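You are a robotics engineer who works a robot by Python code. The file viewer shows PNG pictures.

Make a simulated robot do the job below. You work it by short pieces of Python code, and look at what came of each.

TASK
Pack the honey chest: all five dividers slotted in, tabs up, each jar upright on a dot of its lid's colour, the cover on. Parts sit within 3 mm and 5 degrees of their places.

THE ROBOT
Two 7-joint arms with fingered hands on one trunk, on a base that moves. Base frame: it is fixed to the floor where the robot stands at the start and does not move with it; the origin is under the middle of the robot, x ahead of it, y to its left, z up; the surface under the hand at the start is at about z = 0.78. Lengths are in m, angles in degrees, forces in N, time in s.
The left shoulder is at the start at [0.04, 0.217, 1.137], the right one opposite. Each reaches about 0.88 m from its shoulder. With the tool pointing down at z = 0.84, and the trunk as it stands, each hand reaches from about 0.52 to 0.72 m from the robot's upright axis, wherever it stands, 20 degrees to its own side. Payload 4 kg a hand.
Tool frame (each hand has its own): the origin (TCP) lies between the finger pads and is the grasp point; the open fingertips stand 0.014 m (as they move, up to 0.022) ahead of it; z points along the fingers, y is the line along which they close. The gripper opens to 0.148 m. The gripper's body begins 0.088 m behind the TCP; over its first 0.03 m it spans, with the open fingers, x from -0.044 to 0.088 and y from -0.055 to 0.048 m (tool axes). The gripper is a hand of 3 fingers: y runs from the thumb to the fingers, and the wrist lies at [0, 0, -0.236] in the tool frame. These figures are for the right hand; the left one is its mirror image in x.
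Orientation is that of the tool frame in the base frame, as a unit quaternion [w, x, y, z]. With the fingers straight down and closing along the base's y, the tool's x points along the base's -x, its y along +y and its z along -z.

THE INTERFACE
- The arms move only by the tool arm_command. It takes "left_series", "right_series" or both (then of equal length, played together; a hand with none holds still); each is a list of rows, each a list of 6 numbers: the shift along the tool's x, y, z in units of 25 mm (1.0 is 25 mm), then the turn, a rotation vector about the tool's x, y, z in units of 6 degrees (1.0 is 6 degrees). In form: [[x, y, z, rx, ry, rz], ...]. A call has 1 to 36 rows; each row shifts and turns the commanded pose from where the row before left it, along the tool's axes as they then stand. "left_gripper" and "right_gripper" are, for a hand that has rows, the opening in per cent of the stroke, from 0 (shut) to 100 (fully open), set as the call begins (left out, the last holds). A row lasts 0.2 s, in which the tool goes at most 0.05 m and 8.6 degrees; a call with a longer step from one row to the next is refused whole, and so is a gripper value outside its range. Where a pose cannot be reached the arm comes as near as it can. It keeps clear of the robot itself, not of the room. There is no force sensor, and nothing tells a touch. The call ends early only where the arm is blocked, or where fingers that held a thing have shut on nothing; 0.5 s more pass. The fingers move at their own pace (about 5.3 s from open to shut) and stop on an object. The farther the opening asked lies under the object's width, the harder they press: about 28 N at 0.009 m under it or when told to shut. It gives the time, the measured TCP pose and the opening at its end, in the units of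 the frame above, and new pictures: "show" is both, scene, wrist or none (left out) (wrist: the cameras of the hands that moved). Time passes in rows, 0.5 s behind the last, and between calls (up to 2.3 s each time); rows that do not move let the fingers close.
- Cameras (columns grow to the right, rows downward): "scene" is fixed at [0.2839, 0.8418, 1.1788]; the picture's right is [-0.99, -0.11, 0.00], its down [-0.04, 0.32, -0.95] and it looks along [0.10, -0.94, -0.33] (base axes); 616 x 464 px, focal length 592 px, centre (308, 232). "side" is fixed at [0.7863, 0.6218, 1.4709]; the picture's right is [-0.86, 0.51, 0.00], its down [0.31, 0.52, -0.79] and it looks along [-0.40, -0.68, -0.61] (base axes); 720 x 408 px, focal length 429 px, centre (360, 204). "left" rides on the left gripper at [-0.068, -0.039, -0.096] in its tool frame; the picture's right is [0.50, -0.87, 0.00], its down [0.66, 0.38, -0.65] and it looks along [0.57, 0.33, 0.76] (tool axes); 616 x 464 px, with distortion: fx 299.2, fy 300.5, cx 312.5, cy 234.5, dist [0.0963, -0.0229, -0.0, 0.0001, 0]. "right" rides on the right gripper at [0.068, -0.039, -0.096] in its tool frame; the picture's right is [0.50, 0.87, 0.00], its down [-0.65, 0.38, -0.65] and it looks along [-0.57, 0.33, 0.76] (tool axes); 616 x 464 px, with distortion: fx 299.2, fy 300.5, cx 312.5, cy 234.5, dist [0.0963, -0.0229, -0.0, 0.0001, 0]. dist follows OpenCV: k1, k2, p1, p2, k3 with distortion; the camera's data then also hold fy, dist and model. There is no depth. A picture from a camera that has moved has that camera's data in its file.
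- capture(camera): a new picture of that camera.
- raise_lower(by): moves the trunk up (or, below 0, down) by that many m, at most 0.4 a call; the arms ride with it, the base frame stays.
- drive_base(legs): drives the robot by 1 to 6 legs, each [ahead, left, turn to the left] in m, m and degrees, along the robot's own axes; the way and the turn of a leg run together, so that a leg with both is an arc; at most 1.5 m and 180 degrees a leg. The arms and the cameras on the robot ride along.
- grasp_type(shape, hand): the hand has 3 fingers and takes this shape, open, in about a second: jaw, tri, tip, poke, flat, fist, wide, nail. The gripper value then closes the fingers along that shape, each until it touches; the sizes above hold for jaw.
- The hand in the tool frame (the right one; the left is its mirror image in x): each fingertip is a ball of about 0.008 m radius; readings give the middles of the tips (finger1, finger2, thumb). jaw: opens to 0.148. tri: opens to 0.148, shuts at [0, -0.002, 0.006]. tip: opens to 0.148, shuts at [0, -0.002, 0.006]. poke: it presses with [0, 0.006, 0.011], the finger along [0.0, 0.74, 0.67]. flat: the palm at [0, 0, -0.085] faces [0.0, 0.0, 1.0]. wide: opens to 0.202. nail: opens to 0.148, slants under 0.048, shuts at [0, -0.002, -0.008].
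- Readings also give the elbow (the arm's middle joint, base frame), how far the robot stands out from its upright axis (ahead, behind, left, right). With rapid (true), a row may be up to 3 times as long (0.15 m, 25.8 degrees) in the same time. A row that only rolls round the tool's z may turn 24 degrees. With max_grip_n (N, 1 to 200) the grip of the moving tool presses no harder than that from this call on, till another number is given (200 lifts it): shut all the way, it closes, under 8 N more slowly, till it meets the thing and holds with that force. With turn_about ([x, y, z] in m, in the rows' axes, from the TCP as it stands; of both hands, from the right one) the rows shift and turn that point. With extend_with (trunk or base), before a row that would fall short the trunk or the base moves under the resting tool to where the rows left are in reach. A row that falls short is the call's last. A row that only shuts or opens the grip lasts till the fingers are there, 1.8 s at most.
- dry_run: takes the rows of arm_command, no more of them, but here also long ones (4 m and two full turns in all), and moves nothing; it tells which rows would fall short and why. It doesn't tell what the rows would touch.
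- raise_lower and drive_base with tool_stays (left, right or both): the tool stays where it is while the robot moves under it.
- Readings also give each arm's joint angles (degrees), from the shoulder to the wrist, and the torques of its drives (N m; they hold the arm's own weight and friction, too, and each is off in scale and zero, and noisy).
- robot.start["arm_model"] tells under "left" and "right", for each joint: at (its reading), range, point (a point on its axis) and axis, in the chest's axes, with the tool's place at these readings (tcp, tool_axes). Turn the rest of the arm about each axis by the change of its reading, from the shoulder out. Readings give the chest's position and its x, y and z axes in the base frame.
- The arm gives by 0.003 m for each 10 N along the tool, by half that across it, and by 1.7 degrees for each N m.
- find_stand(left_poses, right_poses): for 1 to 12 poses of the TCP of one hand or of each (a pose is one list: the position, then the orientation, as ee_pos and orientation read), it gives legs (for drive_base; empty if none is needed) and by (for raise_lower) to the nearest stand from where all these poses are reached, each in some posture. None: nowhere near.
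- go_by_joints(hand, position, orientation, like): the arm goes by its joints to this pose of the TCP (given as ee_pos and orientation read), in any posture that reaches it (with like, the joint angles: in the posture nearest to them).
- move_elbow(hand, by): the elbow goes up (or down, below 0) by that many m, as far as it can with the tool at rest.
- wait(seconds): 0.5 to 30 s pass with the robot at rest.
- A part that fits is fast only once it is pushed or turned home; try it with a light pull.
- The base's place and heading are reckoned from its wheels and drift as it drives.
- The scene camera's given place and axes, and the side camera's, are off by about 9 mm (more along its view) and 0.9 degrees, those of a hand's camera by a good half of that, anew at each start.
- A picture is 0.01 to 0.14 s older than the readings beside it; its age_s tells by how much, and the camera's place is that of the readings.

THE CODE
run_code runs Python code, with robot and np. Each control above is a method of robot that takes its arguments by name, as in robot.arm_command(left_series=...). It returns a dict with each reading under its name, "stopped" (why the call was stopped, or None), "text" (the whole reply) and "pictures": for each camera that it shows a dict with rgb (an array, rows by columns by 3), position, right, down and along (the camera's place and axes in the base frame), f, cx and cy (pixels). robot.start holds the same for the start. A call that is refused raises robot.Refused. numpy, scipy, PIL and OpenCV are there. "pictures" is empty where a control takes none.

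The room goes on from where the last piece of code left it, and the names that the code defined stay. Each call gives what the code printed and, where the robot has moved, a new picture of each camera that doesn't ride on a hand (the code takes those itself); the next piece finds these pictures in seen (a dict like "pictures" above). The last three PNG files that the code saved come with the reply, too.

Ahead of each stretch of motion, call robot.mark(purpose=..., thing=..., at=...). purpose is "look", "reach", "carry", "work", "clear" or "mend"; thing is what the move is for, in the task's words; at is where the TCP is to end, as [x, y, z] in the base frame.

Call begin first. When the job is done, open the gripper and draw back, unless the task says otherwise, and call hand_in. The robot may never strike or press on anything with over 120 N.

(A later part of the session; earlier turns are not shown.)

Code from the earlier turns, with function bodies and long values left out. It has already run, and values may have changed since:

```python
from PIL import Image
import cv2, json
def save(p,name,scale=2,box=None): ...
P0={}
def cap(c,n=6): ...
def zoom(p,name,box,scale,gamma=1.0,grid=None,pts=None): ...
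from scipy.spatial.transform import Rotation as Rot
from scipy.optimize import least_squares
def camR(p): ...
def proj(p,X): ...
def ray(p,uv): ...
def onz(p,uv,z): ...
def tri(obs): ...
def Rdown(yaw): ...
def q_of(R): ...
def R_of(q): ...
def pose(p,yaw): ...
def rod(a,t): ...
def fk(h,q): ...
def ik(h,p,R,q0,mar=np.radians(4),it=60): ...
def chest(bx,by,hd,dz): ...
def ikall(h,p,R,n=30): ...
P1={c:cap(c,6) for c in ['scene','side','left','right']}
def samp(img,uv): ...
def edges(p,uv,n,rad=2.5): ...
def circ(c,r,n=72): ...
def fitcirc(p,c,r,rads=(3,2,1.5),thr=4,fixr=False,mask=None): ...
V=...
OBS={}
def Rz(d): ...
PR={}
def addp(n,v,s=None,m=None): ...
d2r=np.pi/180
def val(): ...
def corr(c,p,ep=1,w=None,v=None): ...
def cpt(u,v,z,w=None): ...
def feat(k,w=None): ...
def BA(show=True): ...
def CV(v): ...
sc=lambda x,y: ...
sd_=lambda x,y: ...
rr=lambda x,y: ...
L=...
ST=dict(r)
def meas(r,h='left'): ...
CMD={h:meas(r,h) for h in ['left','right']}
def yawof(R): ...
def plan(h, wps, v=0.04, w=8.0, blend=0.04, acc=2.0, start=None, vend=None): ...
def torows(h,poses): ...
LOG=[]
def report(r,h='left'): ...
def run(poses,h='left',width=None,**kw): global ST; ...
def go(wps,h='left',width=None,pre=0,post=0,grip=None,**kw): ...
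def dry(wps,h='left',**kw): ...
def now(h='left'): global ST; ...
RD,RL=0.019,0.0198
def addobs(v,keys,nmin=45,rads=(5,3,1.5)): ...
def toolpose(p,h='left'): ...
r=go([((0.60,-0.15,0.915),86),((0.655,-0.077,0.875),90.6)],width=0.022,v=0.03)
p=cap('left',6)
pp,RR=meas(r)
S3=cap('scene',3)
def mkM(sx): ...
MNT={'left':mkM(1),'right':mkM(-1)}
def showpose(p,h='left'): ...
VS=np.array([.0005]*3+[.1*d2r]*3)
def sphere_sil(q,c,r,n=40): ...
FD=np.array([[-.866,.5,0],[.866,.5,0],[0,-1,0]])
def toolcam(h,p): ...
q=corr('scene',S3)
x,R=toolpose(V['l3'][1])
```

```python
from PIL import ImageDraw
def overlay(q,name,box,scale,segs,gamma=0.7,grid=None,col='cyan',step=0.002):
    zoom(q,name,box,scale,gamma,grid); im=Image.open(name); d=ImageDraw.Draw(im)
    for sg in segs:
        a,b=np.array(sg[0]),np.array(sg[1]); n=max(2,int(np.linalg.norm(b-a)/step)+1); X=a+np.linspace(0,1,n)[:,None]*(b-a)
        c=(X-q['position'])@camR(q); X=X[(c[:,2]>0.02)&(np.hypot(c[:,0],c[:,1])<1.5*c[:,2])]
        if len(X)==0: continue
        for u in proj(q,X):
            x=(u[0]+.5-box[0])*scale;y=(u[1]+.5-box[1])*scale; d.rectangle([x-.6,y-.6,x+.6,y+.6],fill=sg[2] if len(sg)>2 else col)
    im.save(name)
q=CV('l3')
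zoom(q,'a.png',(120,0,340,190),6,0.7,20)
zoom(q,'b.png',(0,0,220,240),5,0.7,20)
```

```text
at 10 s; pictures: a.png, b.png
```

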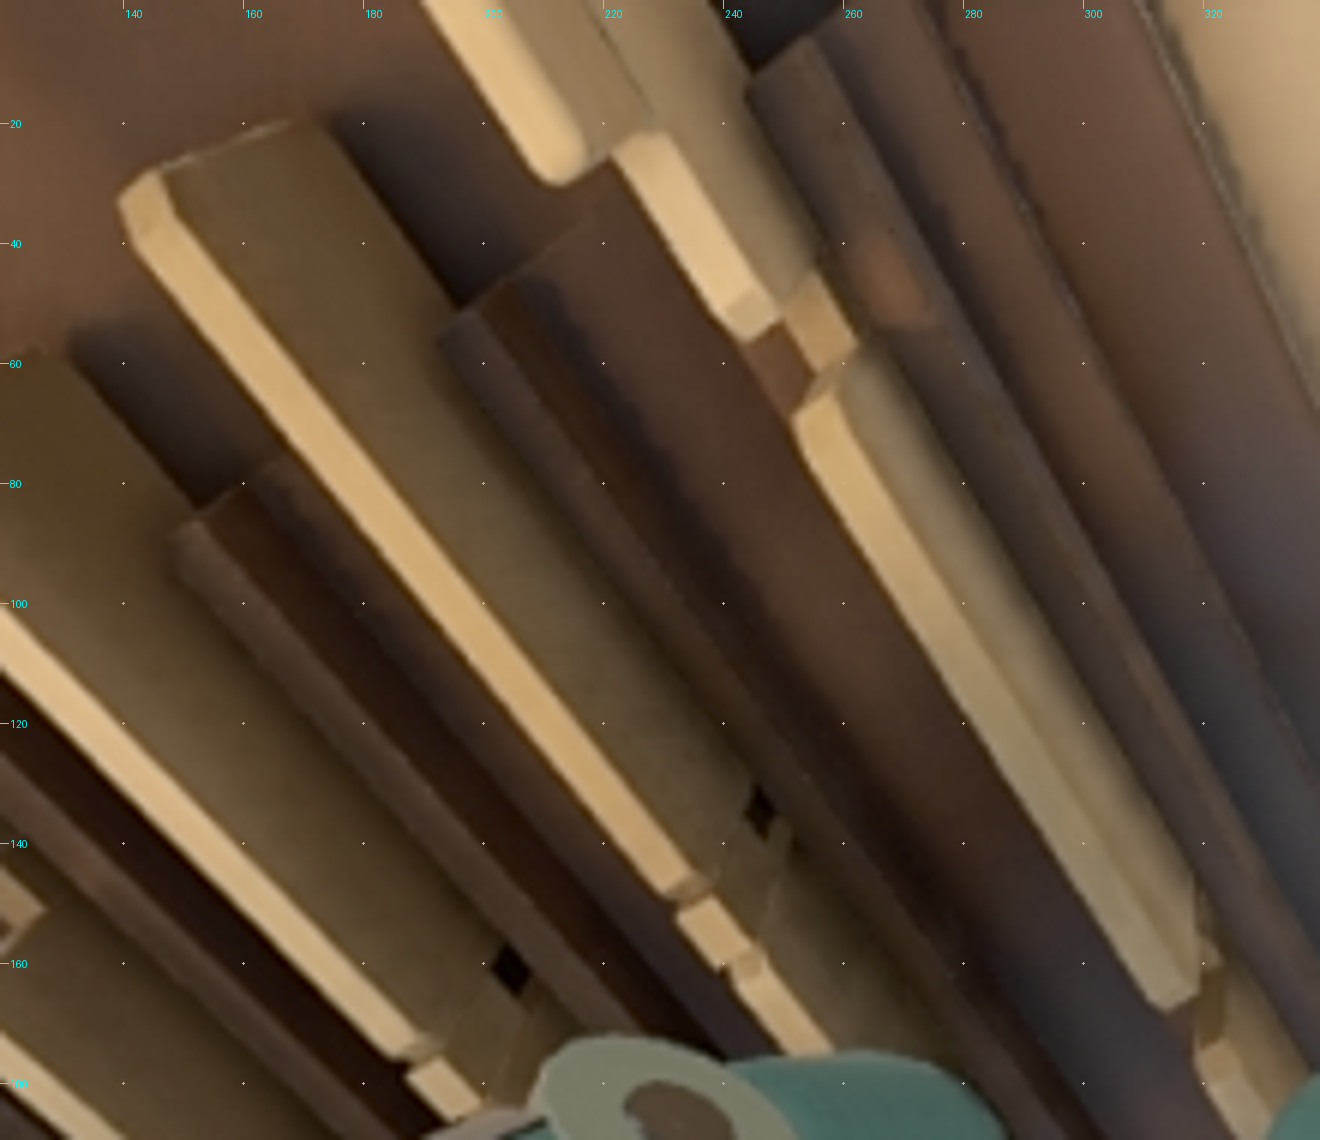

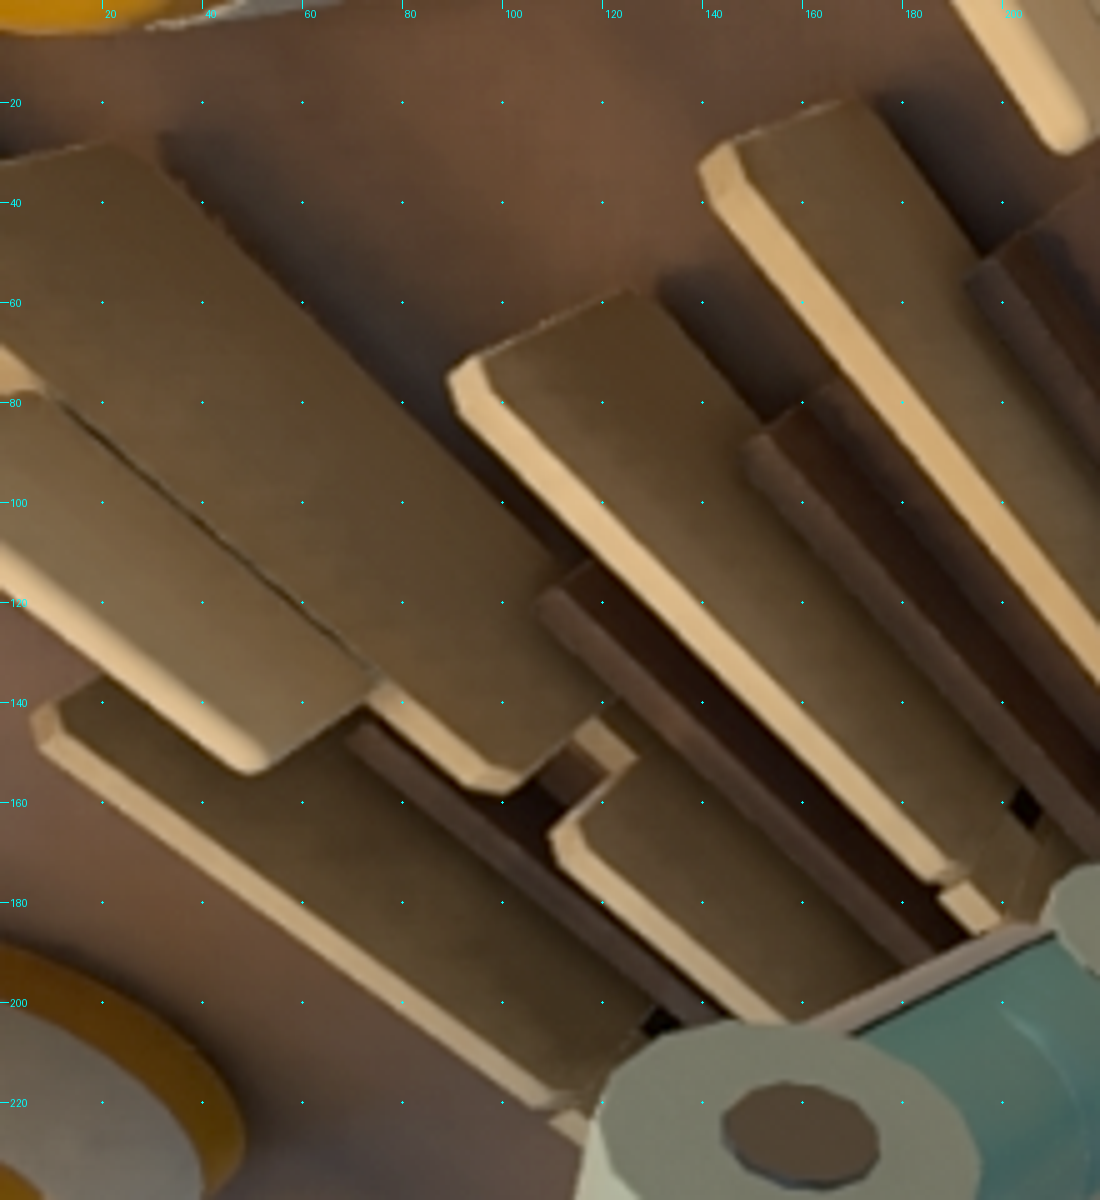

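```python
za=lambda x,y:(120+x/6-.5,y/6-.5); zb=lambda x,y:(x/5-.5,y/5-.5); zc=lambda x,y:(200+x/6-.5,150+y/6-.5)
L['2 near end'].append(('l3',za(145,215))); L['5 near end'].append(('l3',zb(48,735))); L['1 fartab far'].append(('l3',zc(1155,897)));L['2 far end'].append(('l3',zc(840,790)));L['1 neartab far'].append(('l3',za(562,170)))
for k,o in L.items(): print(k,*tri([(CV(v),np.array(u)) for v,u in o]))
def onplane(q,uv,p0,n):
    d=ray(q,uv); return q['position']+d*(((np.array(p0)-q['position'])@n)/(d@n))[:,None]
nrm=Rz(0.5)@[1,0,0]
print('div4 face',onplane(q,[zb(600,718),zb(637,757),zb(520,775),zb(580,815),zb(492,768),zb(585,850),zb(110,140),zb(140,150),zb(380,675),zb(275,755),zb(790,1020),zb(540,600)],[0.5645,-0.0775,0],nrm))
print('div3 face',onplane(q,[zb(480,358),zb(492,400),zb(635,290),zb(655,295),zb(745,450),zb(945,865),zb(1023,785),zb(1043,812),zb(1008,805)],[0.5965,-0.0775,0],nrm))
print('top edges',onz(q,[za(130,245),za(180,220),za(665,893),za(700,873),za(795,425),za(835,395),za(1150,995),za(1185,970)],0.828))
```

```text
1 fartab far [ 0.6594 -0.1838  0.8446] [[0.3, 0.4], [-0.1, -0.1], [0.0, 0.4], [0.2, -0.2]]
1 neartab far [ 0.6579 -0.0004  0.8446] [[-0.2, -0.0], [0.2, 0.1], [0.0, 0.1], [0.7, 1.2]]
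1 neartab near [0.6577 0.0278 0.8442] [[0.5, -0.1], [-0.1, 0.3], [-0.0, 0.2]]
1 near end [0.6574 0.0447 0.8245] [[-0.1, 1.0], [-0.4, -0.6], [0.4, 0.2]]
1 near bottom [0.6584 0.0436 0.7959] [[-0.2, 0.2], [0.0, -0.2]]
2 far end [ 0.6272 -0.1672  0.8272] [[-0.1, 0.1], [0.0, -0.1], [-0.0, 0.2]]
2 tab far [ 0.6266 -0.0923  0.8462] [[0.3, 0.2], [-0.3, 0.0], [0.2, 0.1]]
2 near end [0.6259 0.0116 0.8271] [[-0.2, 0.2], [0.2, -0.0], [-0.2, 1.0]]
3 far end [ 0.5958 -0.168   0.8276] [[0.0, 0.1], [-0.4, -0.1], [0.4, -0.2]]
3 tab far [ 0.5945 -0.093   0.8458] [[0.1, -0.0], [-0.3, 0.0], [0.3, -0.1]]
4 fartab far [ 0.5638 -0.1842  0.8452] [[-0.0, 0.4], [-0.3, -0.3], [0.4, -0.1]]
4 neartab near [0.562  0.0285 0.8459] [[0.7, -0.2], [-0.0, 0.4], [-0.3, 0.3]]
4 near end [0.5617 0.0446 0.8289] [[-0.4, 0.4], [0.1, -0.4]]
5 far end [ 0.5314 -0.1698  0.8264] [[-0.0, 0.2], [-0.2, -0.2], [0.3, -0.1]]
5 tab far [ 0.5311 -0.0929  0.8452] [[0.3, -0.4], [-0.3, 0.4], [0.2, -0.2]]
5 near end [0.5296 0.0108 0.8273] [[0.2, 0.1], [-0.4, 0.1], [-0.6, 0.6]]
div4 face [[ 0.5639 -0.0145  0.8092]
 [ 0.564  -0.0194  0.8099]
 [ 0.5639 -0.0135  0.8251]
 [ 0.564  -0.0196  0.8237]
 [ 0.5639 -0.0116  0.8271]
 [ 0.564  -0.0221  0.8274]
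 [ 0.5634  0.0436  0.7953]
 [ 0.5635  0.0424  0.7931]
 [ 0.5638 -0.0003  0.8274]
 [ 0.5638 -0.0008  0.8443]
 [ 0.5642 -0.0484  0.8265]
 [ 0.5638 -0.0029  0.801 ]]
div3 face [[ 0.5957  0.013   0.8243]
 [ 0.5957  0.0102  0.8276]
 [ 0.5957  0.0126  0.7948]
 [ 0.5957  0.0115  0.7923]
 [ 0.5958 -0.0029  0.7999]
 [ 0.5962 -0.0417  0.8279]
 [ 0.5962 -0.0447  0.8035]
 [ 0.5962 -0.0484  0.8043]
 [ 0.5962 -0.0443  0.8094]]
top edges [[ 0.6244  0.0111  0.828 ]
 [ 0.6285  0.0104  0.828 ]
 [ 0.6254 -0.0419  0.828 ]
 [ 0.6292 -0.042   0.828 ]
 [ 0.6574 -0.019   0.828 ]
 [ 0.6611 -0.019   0.828 ]
 [ 0.6574 -0.0713  0.828 ]
 [ 0.6614 -0.0708  0.828 ]]
at 10 s; pictures: none, as the robot has not moved
```

```python
PITCH=float(val()['pitch'][0]); TH=0.004; HD=0.036; CH=0.0025; NW=0.0054
LEN={'L':4*PITCH-0.002,'S':3*PITCH-0.002}
def div_local(kind):
    # s along, n normal, z up from the body's top
    h=LEN[kind]/2; segs=[]; boxes=[]
    if kind=='L':
        cuts=[-h,-PITCH-NW/2,-PITCH+NW/2,-NW/2,NW/2,PITCH-NW/2,PITCH+NW/2,h]; tabs=[-1.5*PITCH,1.5*PITCH]
        boxes.append((-h,h,-HD,-HD/2)); out=[((-h+CH,-HD),(h-CH,-HD),'bot')]
        for a,b in zip(cuts[::2],cuts[1::2]):
            boxes.append((a,b,-HD/2,0)); m=(a+b)/2
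            if abs(m)>PITCH: c=np.sign(m)*1.5*PITCH; out+=[((a+CH,0),(c-.016,0),'top'),((c+.016,0),(b-CH,0),'top')]
            else: out.append(((a+CH,0),(b-CH,0),'top'))
        for s in cuts[1:-1]: out.append(((s,-CH),(s,-HD/2),'notch'))
    else:
        cuts=[-h,-PITCH/2-NW/2,-PITCH/2+NW/2,PITCH/2-NW/2,PITCH/2+NW/2,h]; tabs=[0]
        boxes.append((-h,h,-HD/2,0)); out=[((-h+CH,0),(-.036,0),'top'),((.036,0),(h-CH,0),'top'),((-.026,0),(-.016,0),'top'),((.016,0),(.026,0),'top')]
        for a,b in zip(cuts[::2],cuts[1::2]): boxes.append((a,b,-HD,-HD/2)); out.append(((a+CH,-HD),(b-CH,-HD),'bot'))
        for s in cuts[1:-1]: out.append(((s,-HD+CH),(s,-HD/2),'notch'))
    for s in (-h,h): out.append(((s,-CH),(s,-HD+CH),'end'))
    for c in tabs: boxes.append((c-.015,c+.015,0,.018)); out+=[((c-.013,.0177),(c+.013,.0177),'tab'),((c-.0148,.002),(c-.0148,.016),'tab'),((c+.0148,.002),(c+.0148,.016),'tab')]
    for a,b,t in out:
        for n in(-TH/2,TH/2):
            n*=0.8 if t=='tab' else 1
            segs.append((np.array([a[0],n,a[1]]),np.array([b[0],n,b[1]]),t))
    return segs,[(np.array([a,-TH/2,c]),np.array([b,TH/2,d])) for a,b,c,d in boxes]
def divT(x): # x,y,z,yaw,lean(about s),pitch(about n), degrees
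    return np.array(x[:3]),Rot.from_euler('ZYX',[x[3],x[5],x[4]],degrees=True).as_matrix()
def divsegs(kind,T): return [(T[0]+T[1]@a,T[0]+T[1]@b) for a,b,t in div_local(kind)[0]]
def divboxes(kind,T): return [(T,lo,hi) for lo,hi in div_local(kind)[1]]
def hidden(cam,X,boxes,sh=0.0002):
    hid=np.zeros(len(X),bool)
    for (t,R),lo,hi in boxes:
        o=(X-t)@R; d=(cam-X)@R; d=np.where(np.abs(d)<1e-9,1e-9,d); t1=(lo+sh-o)/d; t2=(hi-sh-o)/d
        tn=np.minimum(t1,t2).max(1); tf=np.maximum(t1,t2).min(1); hid|=(tn<tf)&(tf>0)&(tn<1)
    return hid
def fmask(p,dil=7):
    a=cv2.GaussianBlur(p['rgb'].astype(np.float32),(0,0),1); m=((a[...,0]-a[...,2])/(a[...,0]+a[...,2]+1)<0.07)&(a.max(2)/(a.min(2)+5)<2.2)
    m=cv2.morphologyEx(m.astype(np.uint8),cv2.MORPH_OPEN,np.ones((5,5))); m=cv2.morphologyEx(m,cv2.MORPH_CLOSE,np.ones((9,9)))
    return cv2.dilate(m,np.ones((dil,dil)))>0
def samplesegs(segs,step=0.002,tags=None):
    P=[];D=[];G=[]
    for a,b,t in segs:
        if tags and t not in tags: continue
        Ln=np.linalg.norm(b-a); n=max(1,int(Ln/step))
        for u in (np.arange(n)+.5)/n: P.append(a+u*(b-a)); D.append((b-a)/Ln); G.append(t)
    return np.array(P),np.array(D),np.array(G)
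def fitdiv(qs,kind,x0,sig,others=(),tags=None,rads=(4,2.5,1.5,1.2),thr=5,dbg=None):
    Pl,Dl,G=samplesegs(div_local(kind)[0],tags=tags); x=np.array(x0,float); x0=x.copy(); sig=np.array(sig)
    for rad in rads:
        T=divT(x); X=T[0]+Pl@T[1].T; data=[]
        for q in qs:
            c=(X-q['position'])@camR(q); vis=(c[:,2]>0.03)&(np.hypot(c[:,0],c[:,1])<1.4*c[:,2])&~hidden(q['position'],X,divboxes(kind,T)+list(others))
            uv=proj(q,X); t=proj(q,X+1e-4*Dl@T[1].T)-uv; n=np.c_[t[:,1],-t[:,0]]; n/=np.linalg.norm(n,axis=1)[:,None]
            e,g=edges(q,uv,n,rad); ok=vis&(g>thr)
            if 'dist' in q:
                if 'fm' not in q: q['fm']=fmask(q)
                ui=np.clip(uv.round().astype(int),0,[615,463]); ok&=~q['fm'][ui[:,1],ui[:,0]]
            data.append((q,ok,e[ok],n[ok]))
        def f(x):
            T=divT(x); return np.concatenate([((proj(q,T[0]+Pl[ok]@T[1].T)-e)*n).sum(1) for q,ok,e,n in data])
        rob=lambda r:np.sign(r)*0.5*np.sqrt(np.log1p((r/0.5)**2))
        s=least_squares(lambda x:np.r_[rob(f(x))/0.6,(x-x0)/sig],x,x_scale=sig); x=s.x
    res=f(x); sd=np.sqrt(np.diag(np.linalg.inv(s.jac.T@s.jac)))
    print(kind,'x',x.round(4),'sd',np.r_[sd[:3]*1e3,sd[3:]].round(2),'n',len(res),'inl',int((abs(res)<.6).sum()),'rms %.2f'%np.sqrt((res[abs(res)<1]**2).mean()))
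    return x
def vispts(q,items,extra=()):
    bx=sum([divboxes(k,divT(x)) for k,x in items],[])+list(extra); out=[]
    for k,x in items:
        T=divT(x); X=T[0]+samplesegs(div_local(k)[0])[0]@T[1].T; c=(X-q['position'])@camR(q)
        X=X[(c[:,2]>0.03)&(np.hypot(c[:,0],c[:,1])<1.4*c[:,2])&~hidden(q['position'],X,bx)]
        if len(X): out.append(proj(q,X))
    return np.concatenate(out)
KIND={1:'L',2:'S',3:'S',4:'L',5:'S'}
DV={i:np.array([0.659-0.032*(i-1),-0.078,0.828,90.5,0,0]) for i in KIND}
q=CV('l3'); qs=[q,CV('r0')]
for i in KIND:
    oth=sum([divboxes(KIND[j],divT(DV[j])) for j in KIND if j!=i],[])
    DV[i]=fitdiv([q],KIND[i],DV[i],[.002,.002,.0002,.5,1.5,.05],oth,tags=('top','notch','end','tab'),rads=(2.5,1.5,1.2))
zoom(q,'a.png',(0,0,420,340),3.4,0.7,None,vispts(q,[(KIND[i],DV[i]) for i in KIND]))
```

```text
L x [ 0.659  -0.0773  0.828  90.3798  0.1507 -0.0014] sd [0.06 0.09 0.19 0.04 0.43 0.05] n 130 inl 124 rms 0.26
S x [ 0.6271 -0.0772  0.828  90.3475 -0.2776 -0.007 ] sd [0.1  0.06 0.19 0.05 0.42 0.05] n 117 inl 113 rms 0.20
S x [ 0.5951 -0.0779  0.828  90.3573  0.5742  0.0023] sd [0.14 0.07 0.19 0.06 0.56 0.05] n 112 inl 107 rms 0.19
L x [ 0.5631 -0.0778  0.8279 90.3475  1.1134 -0.0019] sd [0.15 0.08 0.16 0.07 0.64 0.05] n 133 inl 123 rms 0.26
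S x [ 0.5311 -0.078   0.8279 90.3421  1.0312 -0.004 ] sd [0.19 0.11 0.17 0.07 0.68 0.05] n 128 inl 125 rms 0.17
at 10 s; pictures: a.png
```

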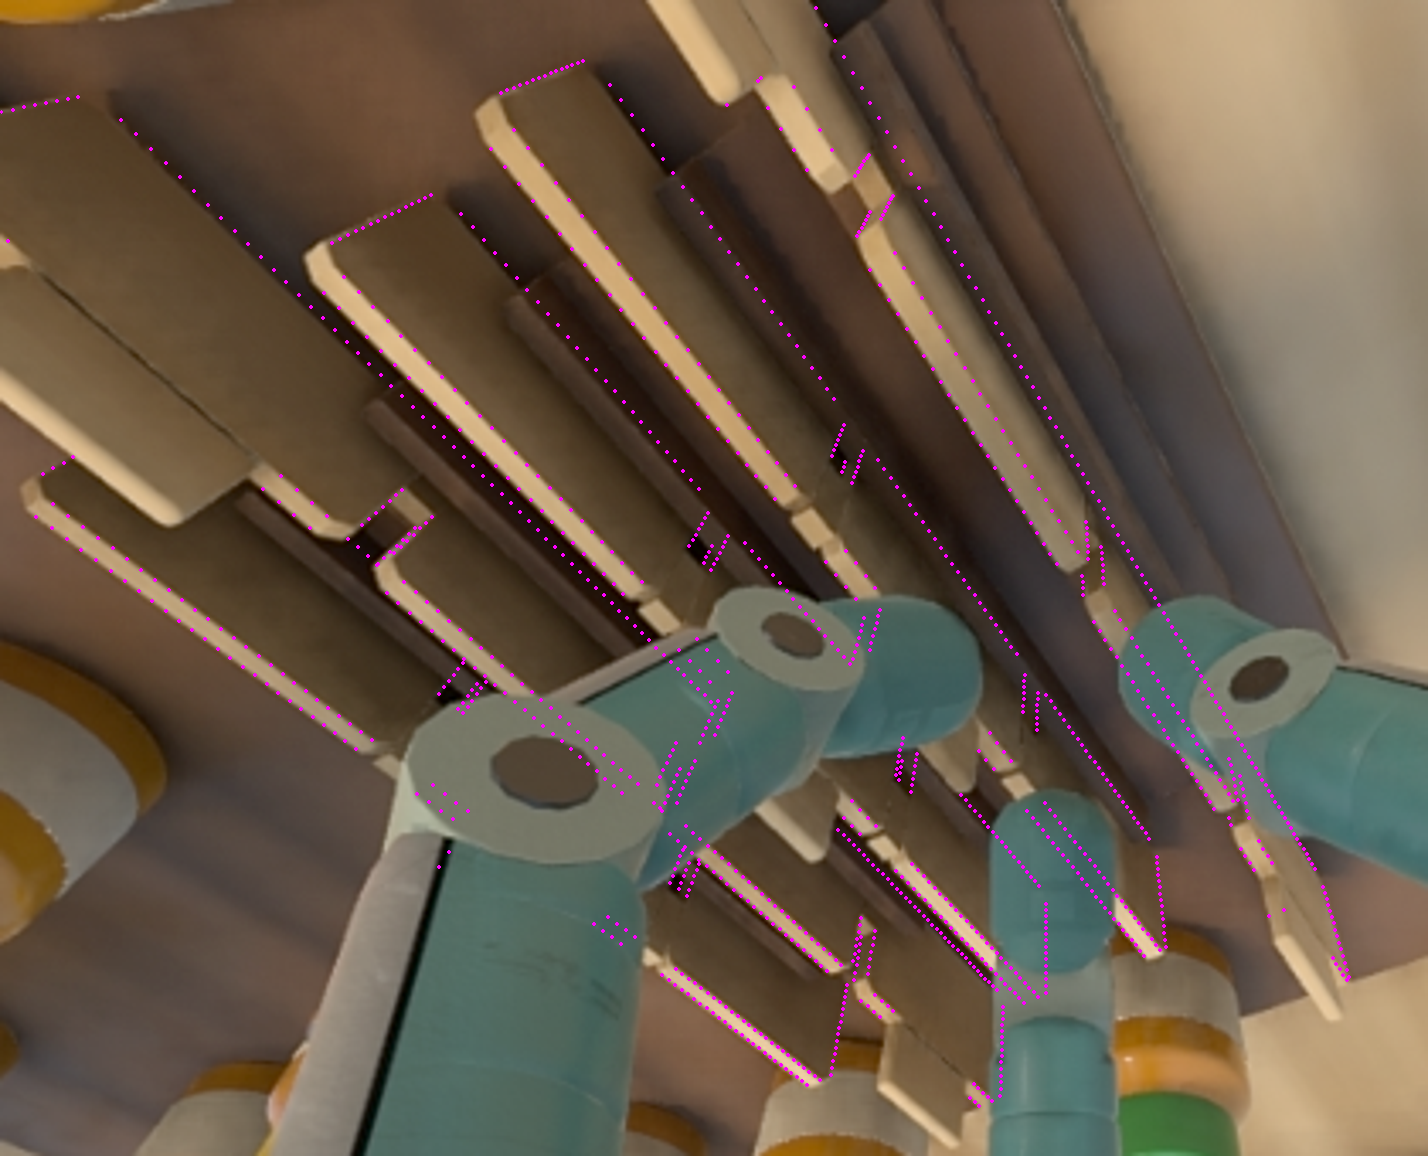

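```python
for v in ['l1','l2','l3']:
    x,R=toolpose(V[v][1]); print(v,x,x+val()['v_'+v][:3],yawof(R))
CMD['left']=(CMD['left'][0]+[-.0005,.0023,.0002],Rz(-0.15)@CMD['left'][1])
def divgrasp(x,s,depth,yaw=None):
    t,R=divT([x[0],x[1],x[2],x[3],0,0]); Rt=Rdown(x[3])
    return t+R@[s,0,0]+Rt[:,1]*0.0033+[0,0,0.006-depth],Rt
g,Rg=divgrasp(DV[1],0.0555,0.008); print(g)
robot.mark(purpose='reach',thing='first long divider',at=g.tolist())
r=go([(g+[0,0,0.036],Rg,0.02),(g,Rg,0.012)],blend=0.018)
p=cap('left',4); showpose(p); save(p,'l.png')
def toolview(p,h='left'):
    # camera in a frame fixed to the tool: X=-tool x, Y=tool y, Z=-tool z
    q=toolcam(h,p); F=np.diag([-1.,1,-1])
    for k in['position','right','down','along']: q[k]=F@q[k]
    return q
q=toolview(p); xd=fitdiv([q],'L',[-0.0555,-0.0033,0.002,0,0,0],[.002,.002,.0007,.5,.5,.2],tags=('top','notch','end'),rads=(5,3,1.5,1.2))
zoom(q,'a.png',(120,0,460,340),3.4,0.7,None,vispts(q,[('L',xd)]))
```

```text
l1 [ 0.4239 -0.3915  1.0473] [ 0.4239 -0.3914  1.0474] -0.15790578414272716
l2 [ 0.5094 -0.2782  0.9501] [ 0.5094 -0.2785  0.9504] 74.56609390047603
l3 [ 0.6549 -0.0746  0.8754] [ 0.6549 -0.0743  0.8754] -269.57419141981785
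[ 0.6554 -0.0218  0.826 ]
t 11.6 pos [ 0.6579 -0.0217  0.8253] err mm [ 2.5  0.1 -0.7] deg [0.08 0.08 0.11] w 0.0216 stop None
   q [84.4, 13.3, -100.3, 12.1, -110.0, 98.7, -31.1] tq [23.27, -0.07, 0.72, -2.56, -0.26, -0.13, 0.04] trunk 1.1347
tool [ 0.6579 -0.0215  0.825 ] err [ 2.6  0.4 -0.9] [ 0.14  0.   -0.01]
L x [-0.056  -0.001   0.0021  0.0091 -0.1525  0.0585] sd [0.05 0.08 0.22 0.04 0.36 0.11] n 199 inl 191 rms 0.22
at 12 s; pictures: scene, side, l.png, a.png
```

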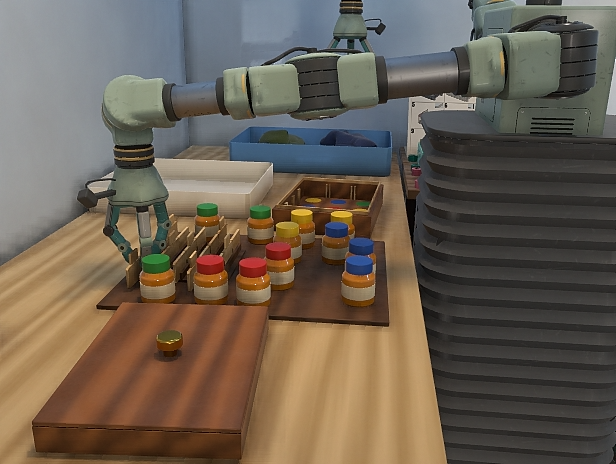

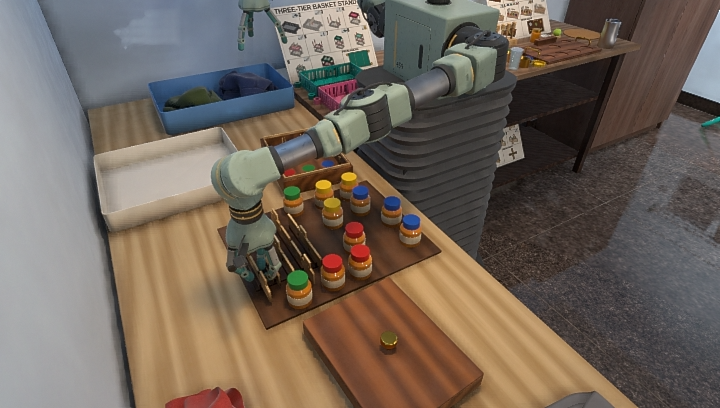

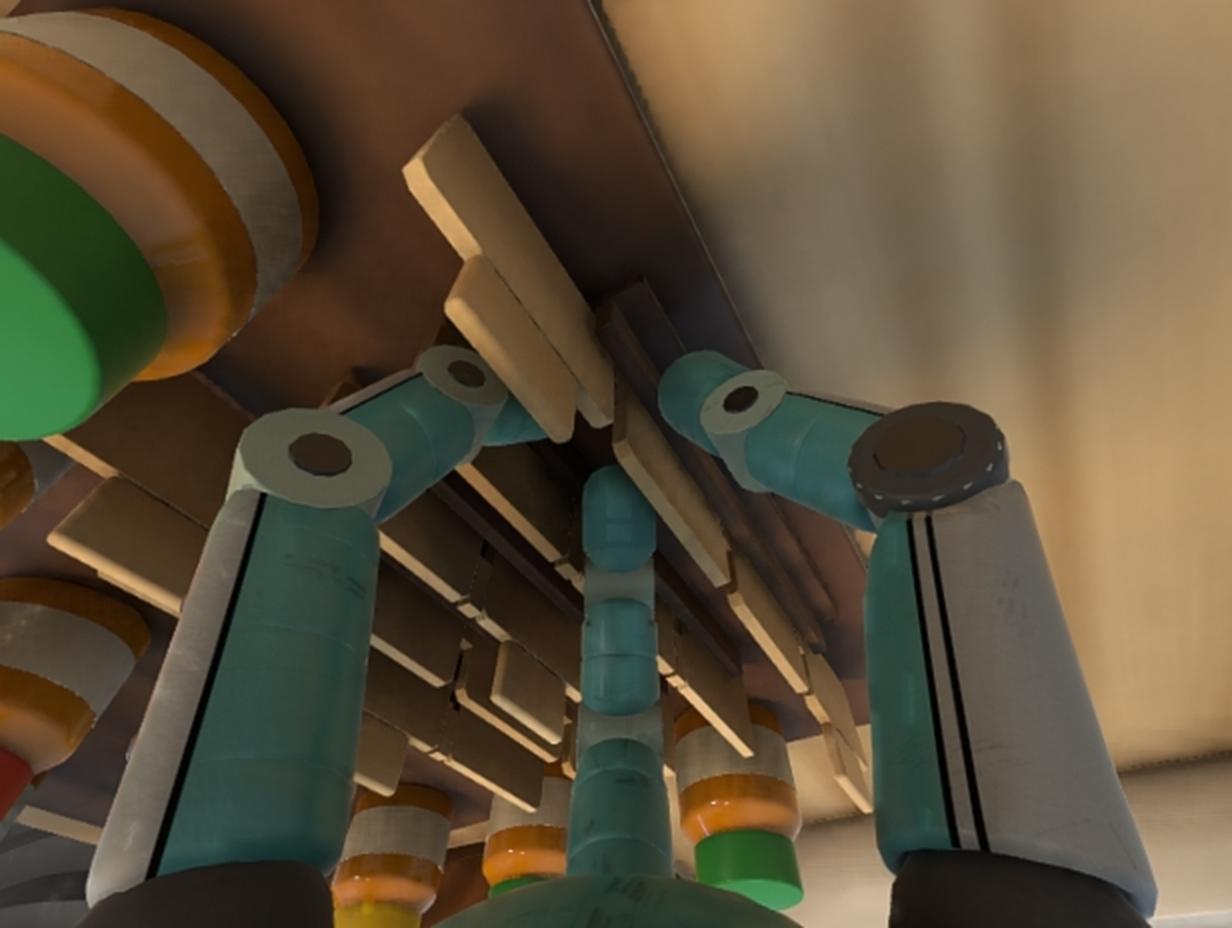

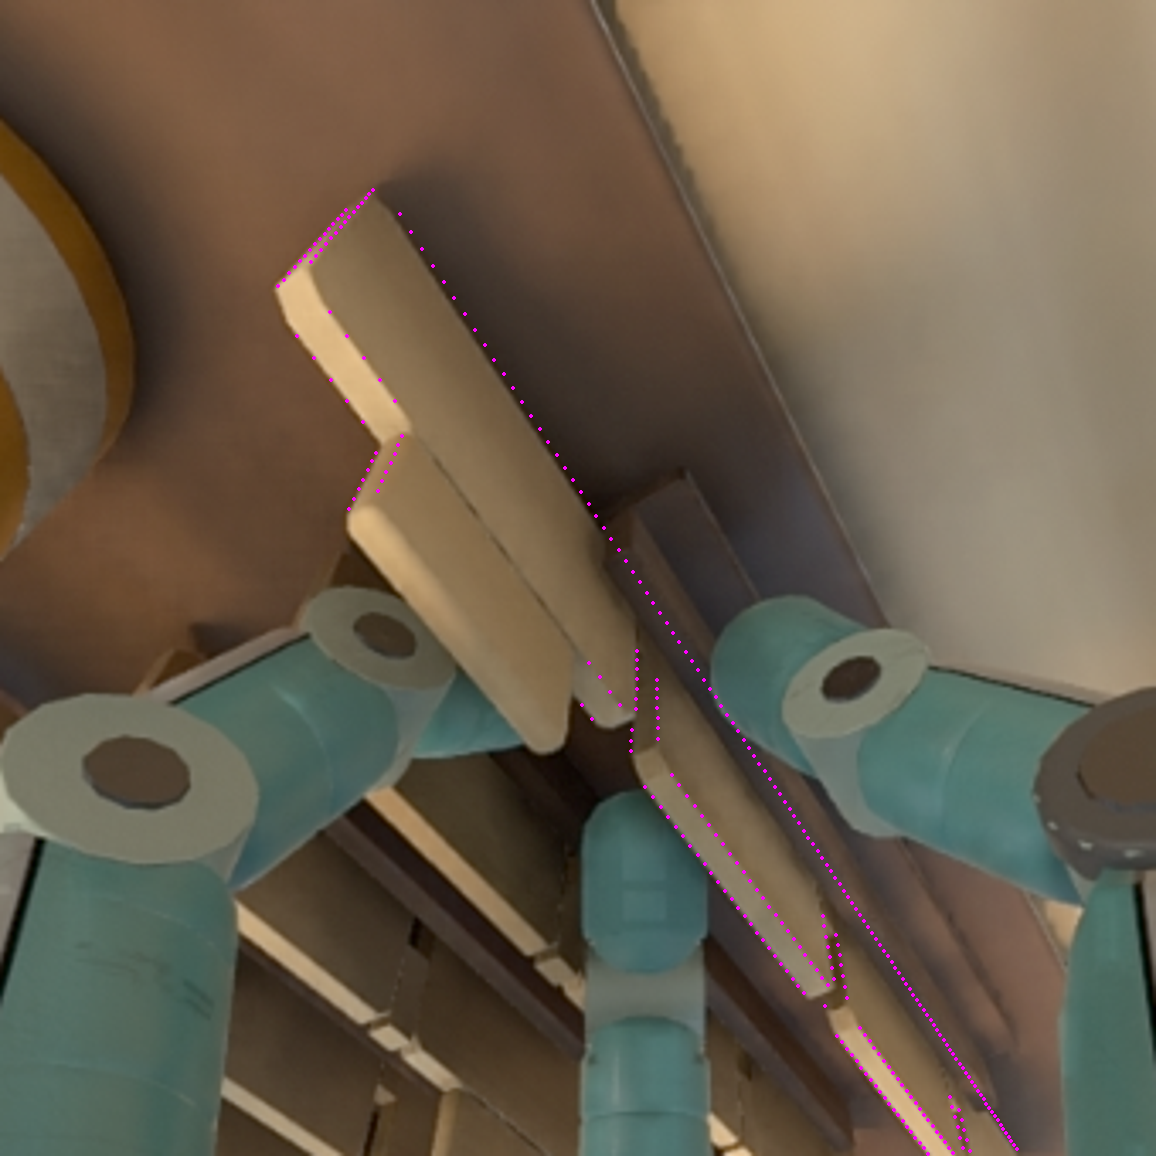

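```python
print(robot.dry_run(left_series=[[0,0,0,0,0,0]])['text'])
print(robot.dry_run(left_series=[[0,0.1,0,0,0,0]])['text'])
pp,RR=meas(r); print([pp+RR@f for f in np.array(r['left_fingertips'])])
def fkw(r,h='left'):
    x,T,P,A=fk(h,np.radians(r[h+'_joint angles'])); C=np.array(r['chest axes']).T; return np.array(r['chest position'])+C@x
for c,rr_ in LOG: print(c[0],rr_['left_ee_pos'],fkw(rr_),rr_['chest position'],rr_['robot x, y, heading'],rr_['chest axes'])
```

```text
every row is in reach
left fingertips at the last pose, as now bent (base frame): [[0.645, -0.005, 0.82], [0.645, -0.039, 0.82], [0.674, -0.022, 0.82]]
every row is in reach
left fingertips at the last pose, as now bent (base frame): [[0.643, -0.005, 0.82], [0.642, -0.039, 0.82], [0.671, -0.022, 0.82]]
[array([ 0.6489, -0.0057,  0.8192]), array([ 0.6478, -0.0388,  0.8199]), array([ 0.6761, -0.0213,  0.8198])]
[ 0.51 -0.28  0.95] [0.5089, -0.2782, 0.9504] [ 0.5067 -0.2772  0.9519] [-0.018, -0.3293, 1.1353] [-0.0284, -0.3268, -0.4] [[1.0, -0.004, -0.0041], [0.004, 1.0, 0.0014], [0.0041, -0.0014, 1.0]]
[ 0.655 -0.077  0.875] [0.6536, -0.0739, 0.8748] [ 0.6497 -0.0727  0.8759] [-0.0196, -0.3274, 1.1343] [-0.0284, -0.3268, -0.4] [[1.0, -0.0041, -0.0044], [0.0041, 1.0, 0.0008], [0.0044, -0.0008, 1.0]]
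[ 0.6554 -0.0218  0.826 ] [0.6579, -0.0217, 0.8253] [ 0.6525 -0.0197  0.8261] [-0.0196, -0.3269, 1.1347] [-0.0284, -0.3268, -0.4] [[1.0, -0.004, -0.0044], [0.004, 1.0, 0.0004], [0.0044, -0.0005, 1.0]]
at 12 s; pictures: scene, side
```

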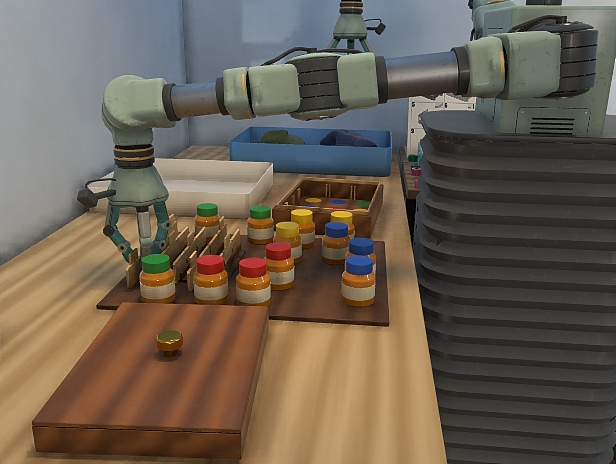

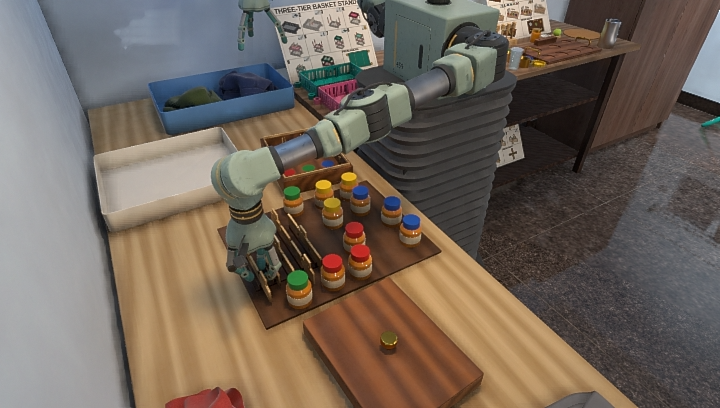

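```python
CMD['left']=(CMD['left'][0]+[-.0006,0,0],CMD['left'][1])
r=go([(g+[-0.0010,0,0.0005],Rg)],post=1)
p=cap('left',3); showpose(p)
q=toolview(p); xd=fitdiv([q],'L',[-0.056,-0.0025,0.002,0,0,0],[.002,.002,.0007,.5,.5,.2],tags=('top','notch','end'),rads=(5,3,1.5,1.2))
zoom(q,'a.png',(120,0,460,440),2.5,0.7,None,vispts(q,[('L',xd)]))
```

```text
t 12.2 pos [ 0.6581 -0.0217  0.8255] err mm [ 3.7  0.1 -1. ] deg [0.08 0.08 0.19] w 0.0216 stop None
   q [84.4, 12.8, -100.3, 10.6, -109.9, 98.9, -31.9] tq [22.41, -0.59, 0.15, -1.75, -0.34, -0.08, -0.02] trunk 1.1344
tool [ 0.6581 -0.0215  0.8252] err [ 3.7  0.3 -1.2] [ 0.13 -0.01  0.08]
L x [-0.0559 -0.0008  0.0019 -0.0795 -0.185   0.0478] sd [0.05 0.08 0.22 0.04 0.36 0.11] n 199 inl 192 rms 0.19
at 12 s; pictures: scene, side, a.png
```

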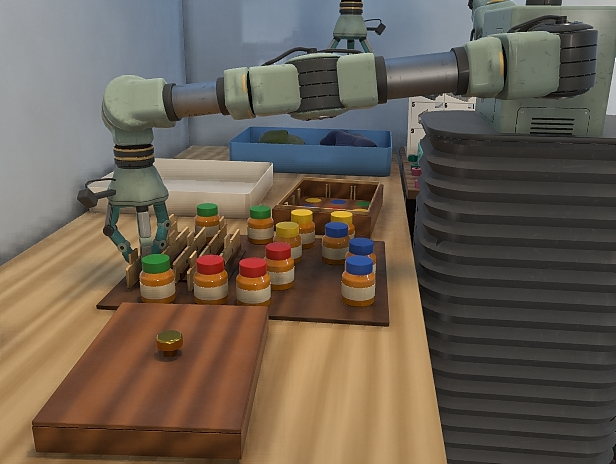

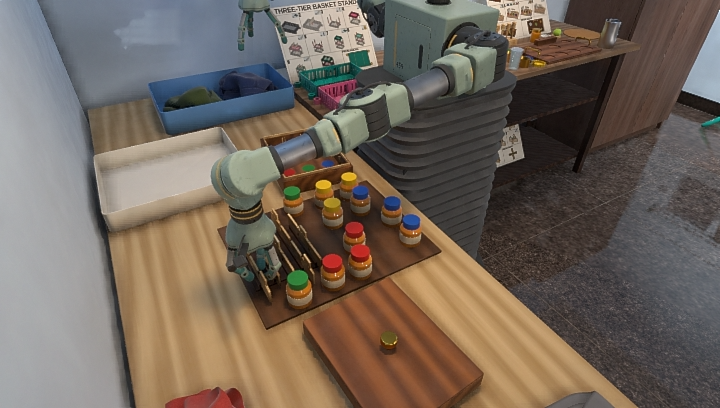

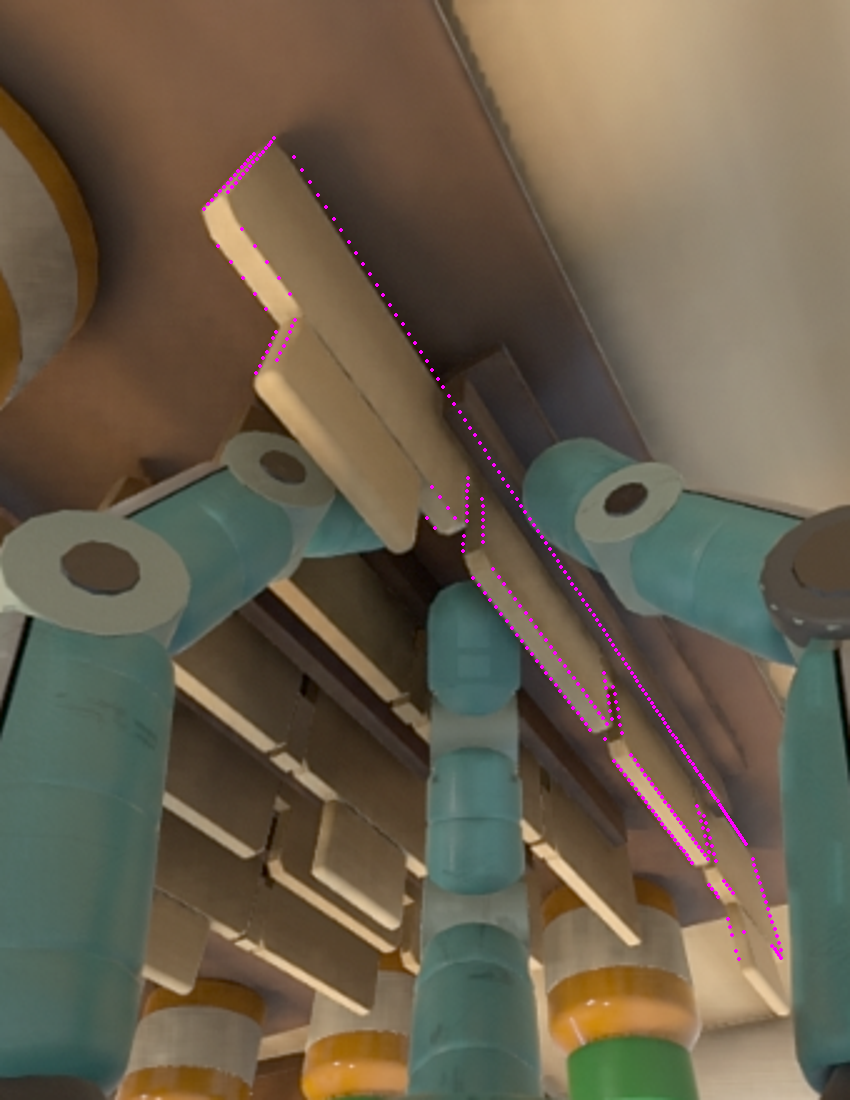

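```python
def Rw(v): return Rot.from_rotvec(np.radians(v)).as_matrix()
Rl=Rw([0,0.62,0])@Rg; print(Rl[:,2])
dry([(g,Rl),(g+[0,0,0.03],Rl),(g+[-0.005,-0.01,0.09],Rg),((0.5,-0.2,0.93),87),((0.41,-0.36,0.90),84)])
dry([(g+[-0.01,0,0.0],Rg)])
print(r['text'])
```

```text
[-0.0108  0.     -0.9999]
14 rows: every row is in reach
left fingertips at the last pose, as now bent (base frame): [[0.403, -0.342, 0.895], [0.399, -0.376, 0.895], [0.429, -0.362, 0.895]]
1 rows: every row is in reach
left fingertips at the last pose, as now bent (base frame): [[0.636, -0.005, 0.82], [0.635, -0.039, 0.82], [0.664, -0.022, 0.82]]
time: 12.2
left_ee_pos: [0.6581, -0.0217, 0.8255]
left_orientation: [0.0, 0.711, -0.704, -0.001]
left_width: 0.0216
left_shape: jaw
left_fingertips: [[-0.0161, 0.0089, 0.0061], [0.017, 0.0102, 0.0054], [-0.0002, -0.0182, 0.0055]]
left_joint angles: [84.4, 12.8, -100.3, 10.6, -109.9, 98.9, -31.9]
left_joint torques: [22.41, -0.59, 0.15, -1.75, -0.34, -0.08, -0.02]
left_elbow: [0.3774, -0.0619, 1.0929]
right_ee_pos: [0.3624, -0.7635, 1.0628]
right_orientation: [-0.001, 0.002, 1.0, 0.001]
right_width: 0.1478
right_shape: jaw
right_fingertips: [[0.0708, 0.0414, 0.0067], [-0.0713, 0.0417, 0.0056], [-0.0002, -0.0826, 0.0055]]
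right_joint angles: [-11.0, 133.9, 2.5, 106.6, -73.2, 82.3, 80.9]
right_joint torques: [9.23, 11.8, 6.25, -4.04, -0.04, 0.06, -0.06]
right_elbow: [0.0925, -0.8064, 1.3796]
left joints allow a turn about the tool's z of: [140.0, -200.0]
trunk travel left (down, up): [-0.308, 0.198]
robot x, y, heading: [-0.0284, -0.3268, -0.4]
stands out: [0.743, 0.276, 0.403, 0.555]
chest position: [-0.0196, -0.3275, 1.1344]
chest axes: [[1.0, -0.004, -0.0045], [0.004, 1.0, 0.0009], [0.0045, -0.0009, 1.0]]
at 12 s; pictures: scene, side
```

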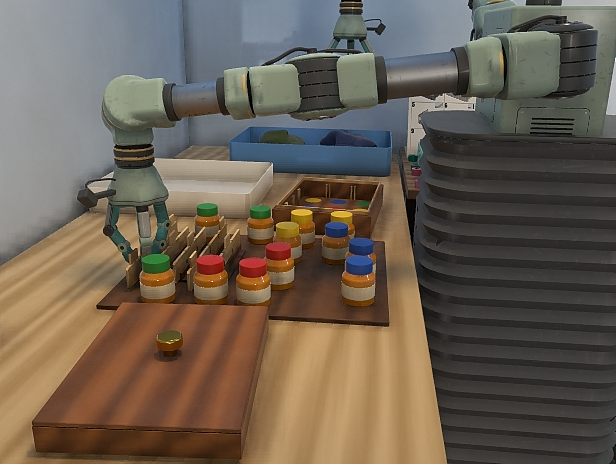

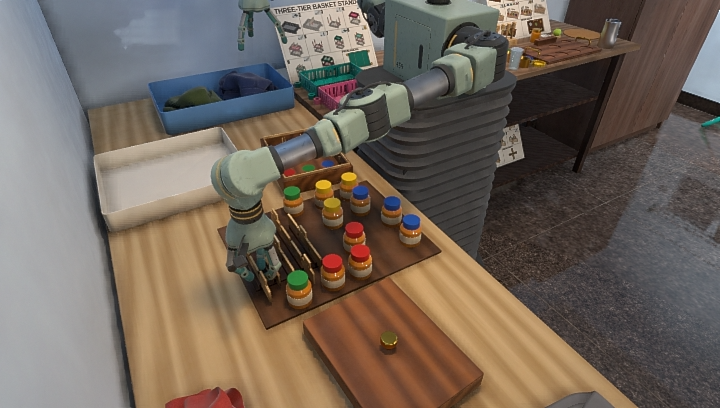

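```python
r=go([(g+[0.0001,0,0],Rl)],post=0)
p=cap('left',3); showpose(p)
q=toolview(p); xd=fitdiv([q],'L',[-0.056,-0.003,0.002,0,0,0],[.002,.002,.0007,.5,.7,.2],tags=('top','notch','end'),rads=(5,3,1.5,1.2))
```

```text
t 12.9 pos [ 0.6561 -0.0198  0.8269] err mm [0.6 2.  0.9] deg [ 0.08 -0.54  0.11] w 0.0216 stop None
   q [84.3, 11.2, -105.3, 7.1, -104.7, 98.9, -34.1] tq [22.67, -1.01, 0.58, -3.05, -0.21, 0.04, 0.0] trunk 1.1372
tool [ 0.6574 -0.0215  0.8256] err [ 2.   0.3 -0.4] [ 0.14 -0.59  0.04]
L x [-0.0559 -0.0014  0.0015 -0.0272 -0.1827  0.0768] sd [0.05 0.09 0.23 0.04 0.4  0.11] n 197 inl 190 rms 0.20
at 13 s; pictures: scene, side
```

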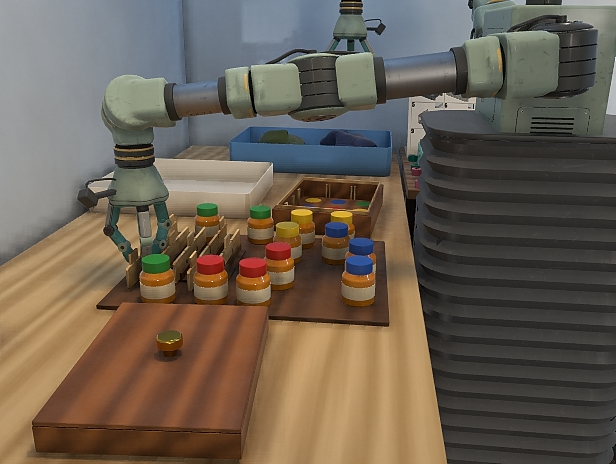

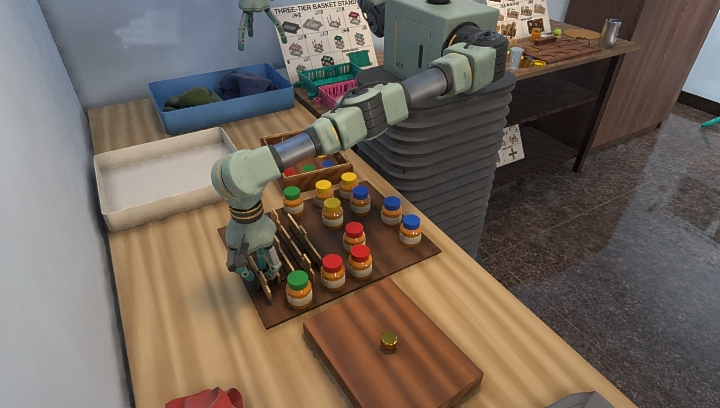

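```python
for dx in [0,0.002,0.004,0.008,0.012,0.02,0.03,-0.003,-0.006,-0.02]:
    print(dx,robot.dry_run(left_series=torows('left',[(g+[dx,0,0],Rg)]))['text'])
p2=cap('left',1); showpose(p2)
```

```text
0 every row is in reach
left fingertips at the last pose, as now bent (base frame): [[0.645, -0.005, 0.82], [0.644, -0.039, 0.82], [0.673, -0.022, 0.82]]
0.002 every row is in reach
left fingertips at the last pose, as now bent (base frame): [[0.647, -0.005, 0.82], [0.646, -0.039, 0.82], [0.675, -0.022, 0.82]]
0.004 every row is in reach
left fingertips at the last pose, as now bent (base frame): [[0.649, -0.005, 0.82], [0.648, -0.039, 0.82], [0.677, -0.022, 0.82]]
0.008 left hand would fall short: row 1 (row 1: the arm is stretched; short by 0.006 m and 0.0 degrees; the last pose is in reach with the trunk moved by -0.05 m; with extend_with the robot looks for a place from which the rows are in reach)
left fingertips at the last pose, as now bent (base frame): [[0.653, -0.005, 0.82], [0.652, -0.039, 0.82], [0.681, -0.022, 0.82]]
0.012 left hand would fall short: row 1 (row 1: the arm is stretched; short by 0.011 m and 0.0 degrees; no clear posture reaches the last pose from here; it does with the base 0.1 m ahead and 0.0 to the left; it does with the tool turned by [0.0, -15.0, 0.0] degrees about the base axes; with extend_with the robot looks for a place from which the rows are in reach)
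left fingertips at the last pose, as now bent (base frame): [[0.657, -0.005, 0.82], [0.656, -0.039, 0.82], [0.685, -0.022, 0.82]]
0.02 left hand would fall short: row 1 (row 1: the arm is stretched; short by 0.019 m and 1.0 degrees; no clear posture reaches the last pose from here; it does with the base 0.1 m ahead and 0.0 to the left; it does with the tool turned by [0.0, -30.0, 0.0] degrees about the base axes; with extend_with the robot looks for a place from which the rows are in reach)
left fingertips at the last pose, as now bent (base frame): [[0.665, -0.005, 0.82], [0.664, -0.039, 0.82], [0.693, -0.022, 0.821]]
0.03 left hand would fall short: row 1 (row 1: the arm is stretched; short by 0.029 m and 1.0 degrees; no clear posture reaches the last pose from here; it does with the base 0.1 m ahead and 0.0 to the left; it does with the tool turned by [0.0, -30.0, 0.0] degrees about the base axes; with extend_with the robot looks for a place from which the rows are in reach)
left fingertips at the last pose, as now bent (base frame): [[0.675, -0.005, 0.82], [0.674, -0.039, 0.82], [0.703, -0.022, 0.821]]
-0.003 every row is in reach
left fingertips at the last pose, as now bent (base frame): [[0.642, -0.005, 0.82], [0.641, -0.039, 0.82], [0.67, -0.022, 0.82]]
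-0.006 every row is in reach
left fingertips at the last pose, as now bent (base frame): [[0.639, -0.005, 0.82], [0.638, -0.039, 0.82], [0.667, -0.022, 0.82]]
-0.02 every row is in reach
left fingertips at the last pose, as now bent (base frame): [[0.625, -0.005, 0.82], [0.624, -0.039, 0.82], [0.653, -0.022, 0.82]]
tool [ 0.6574 -0.0215  0.8256] err [ 2.   0.3 -0.4] [ 0.14 -0.59  0.04]
at 13 s; pictures: scene, side
```

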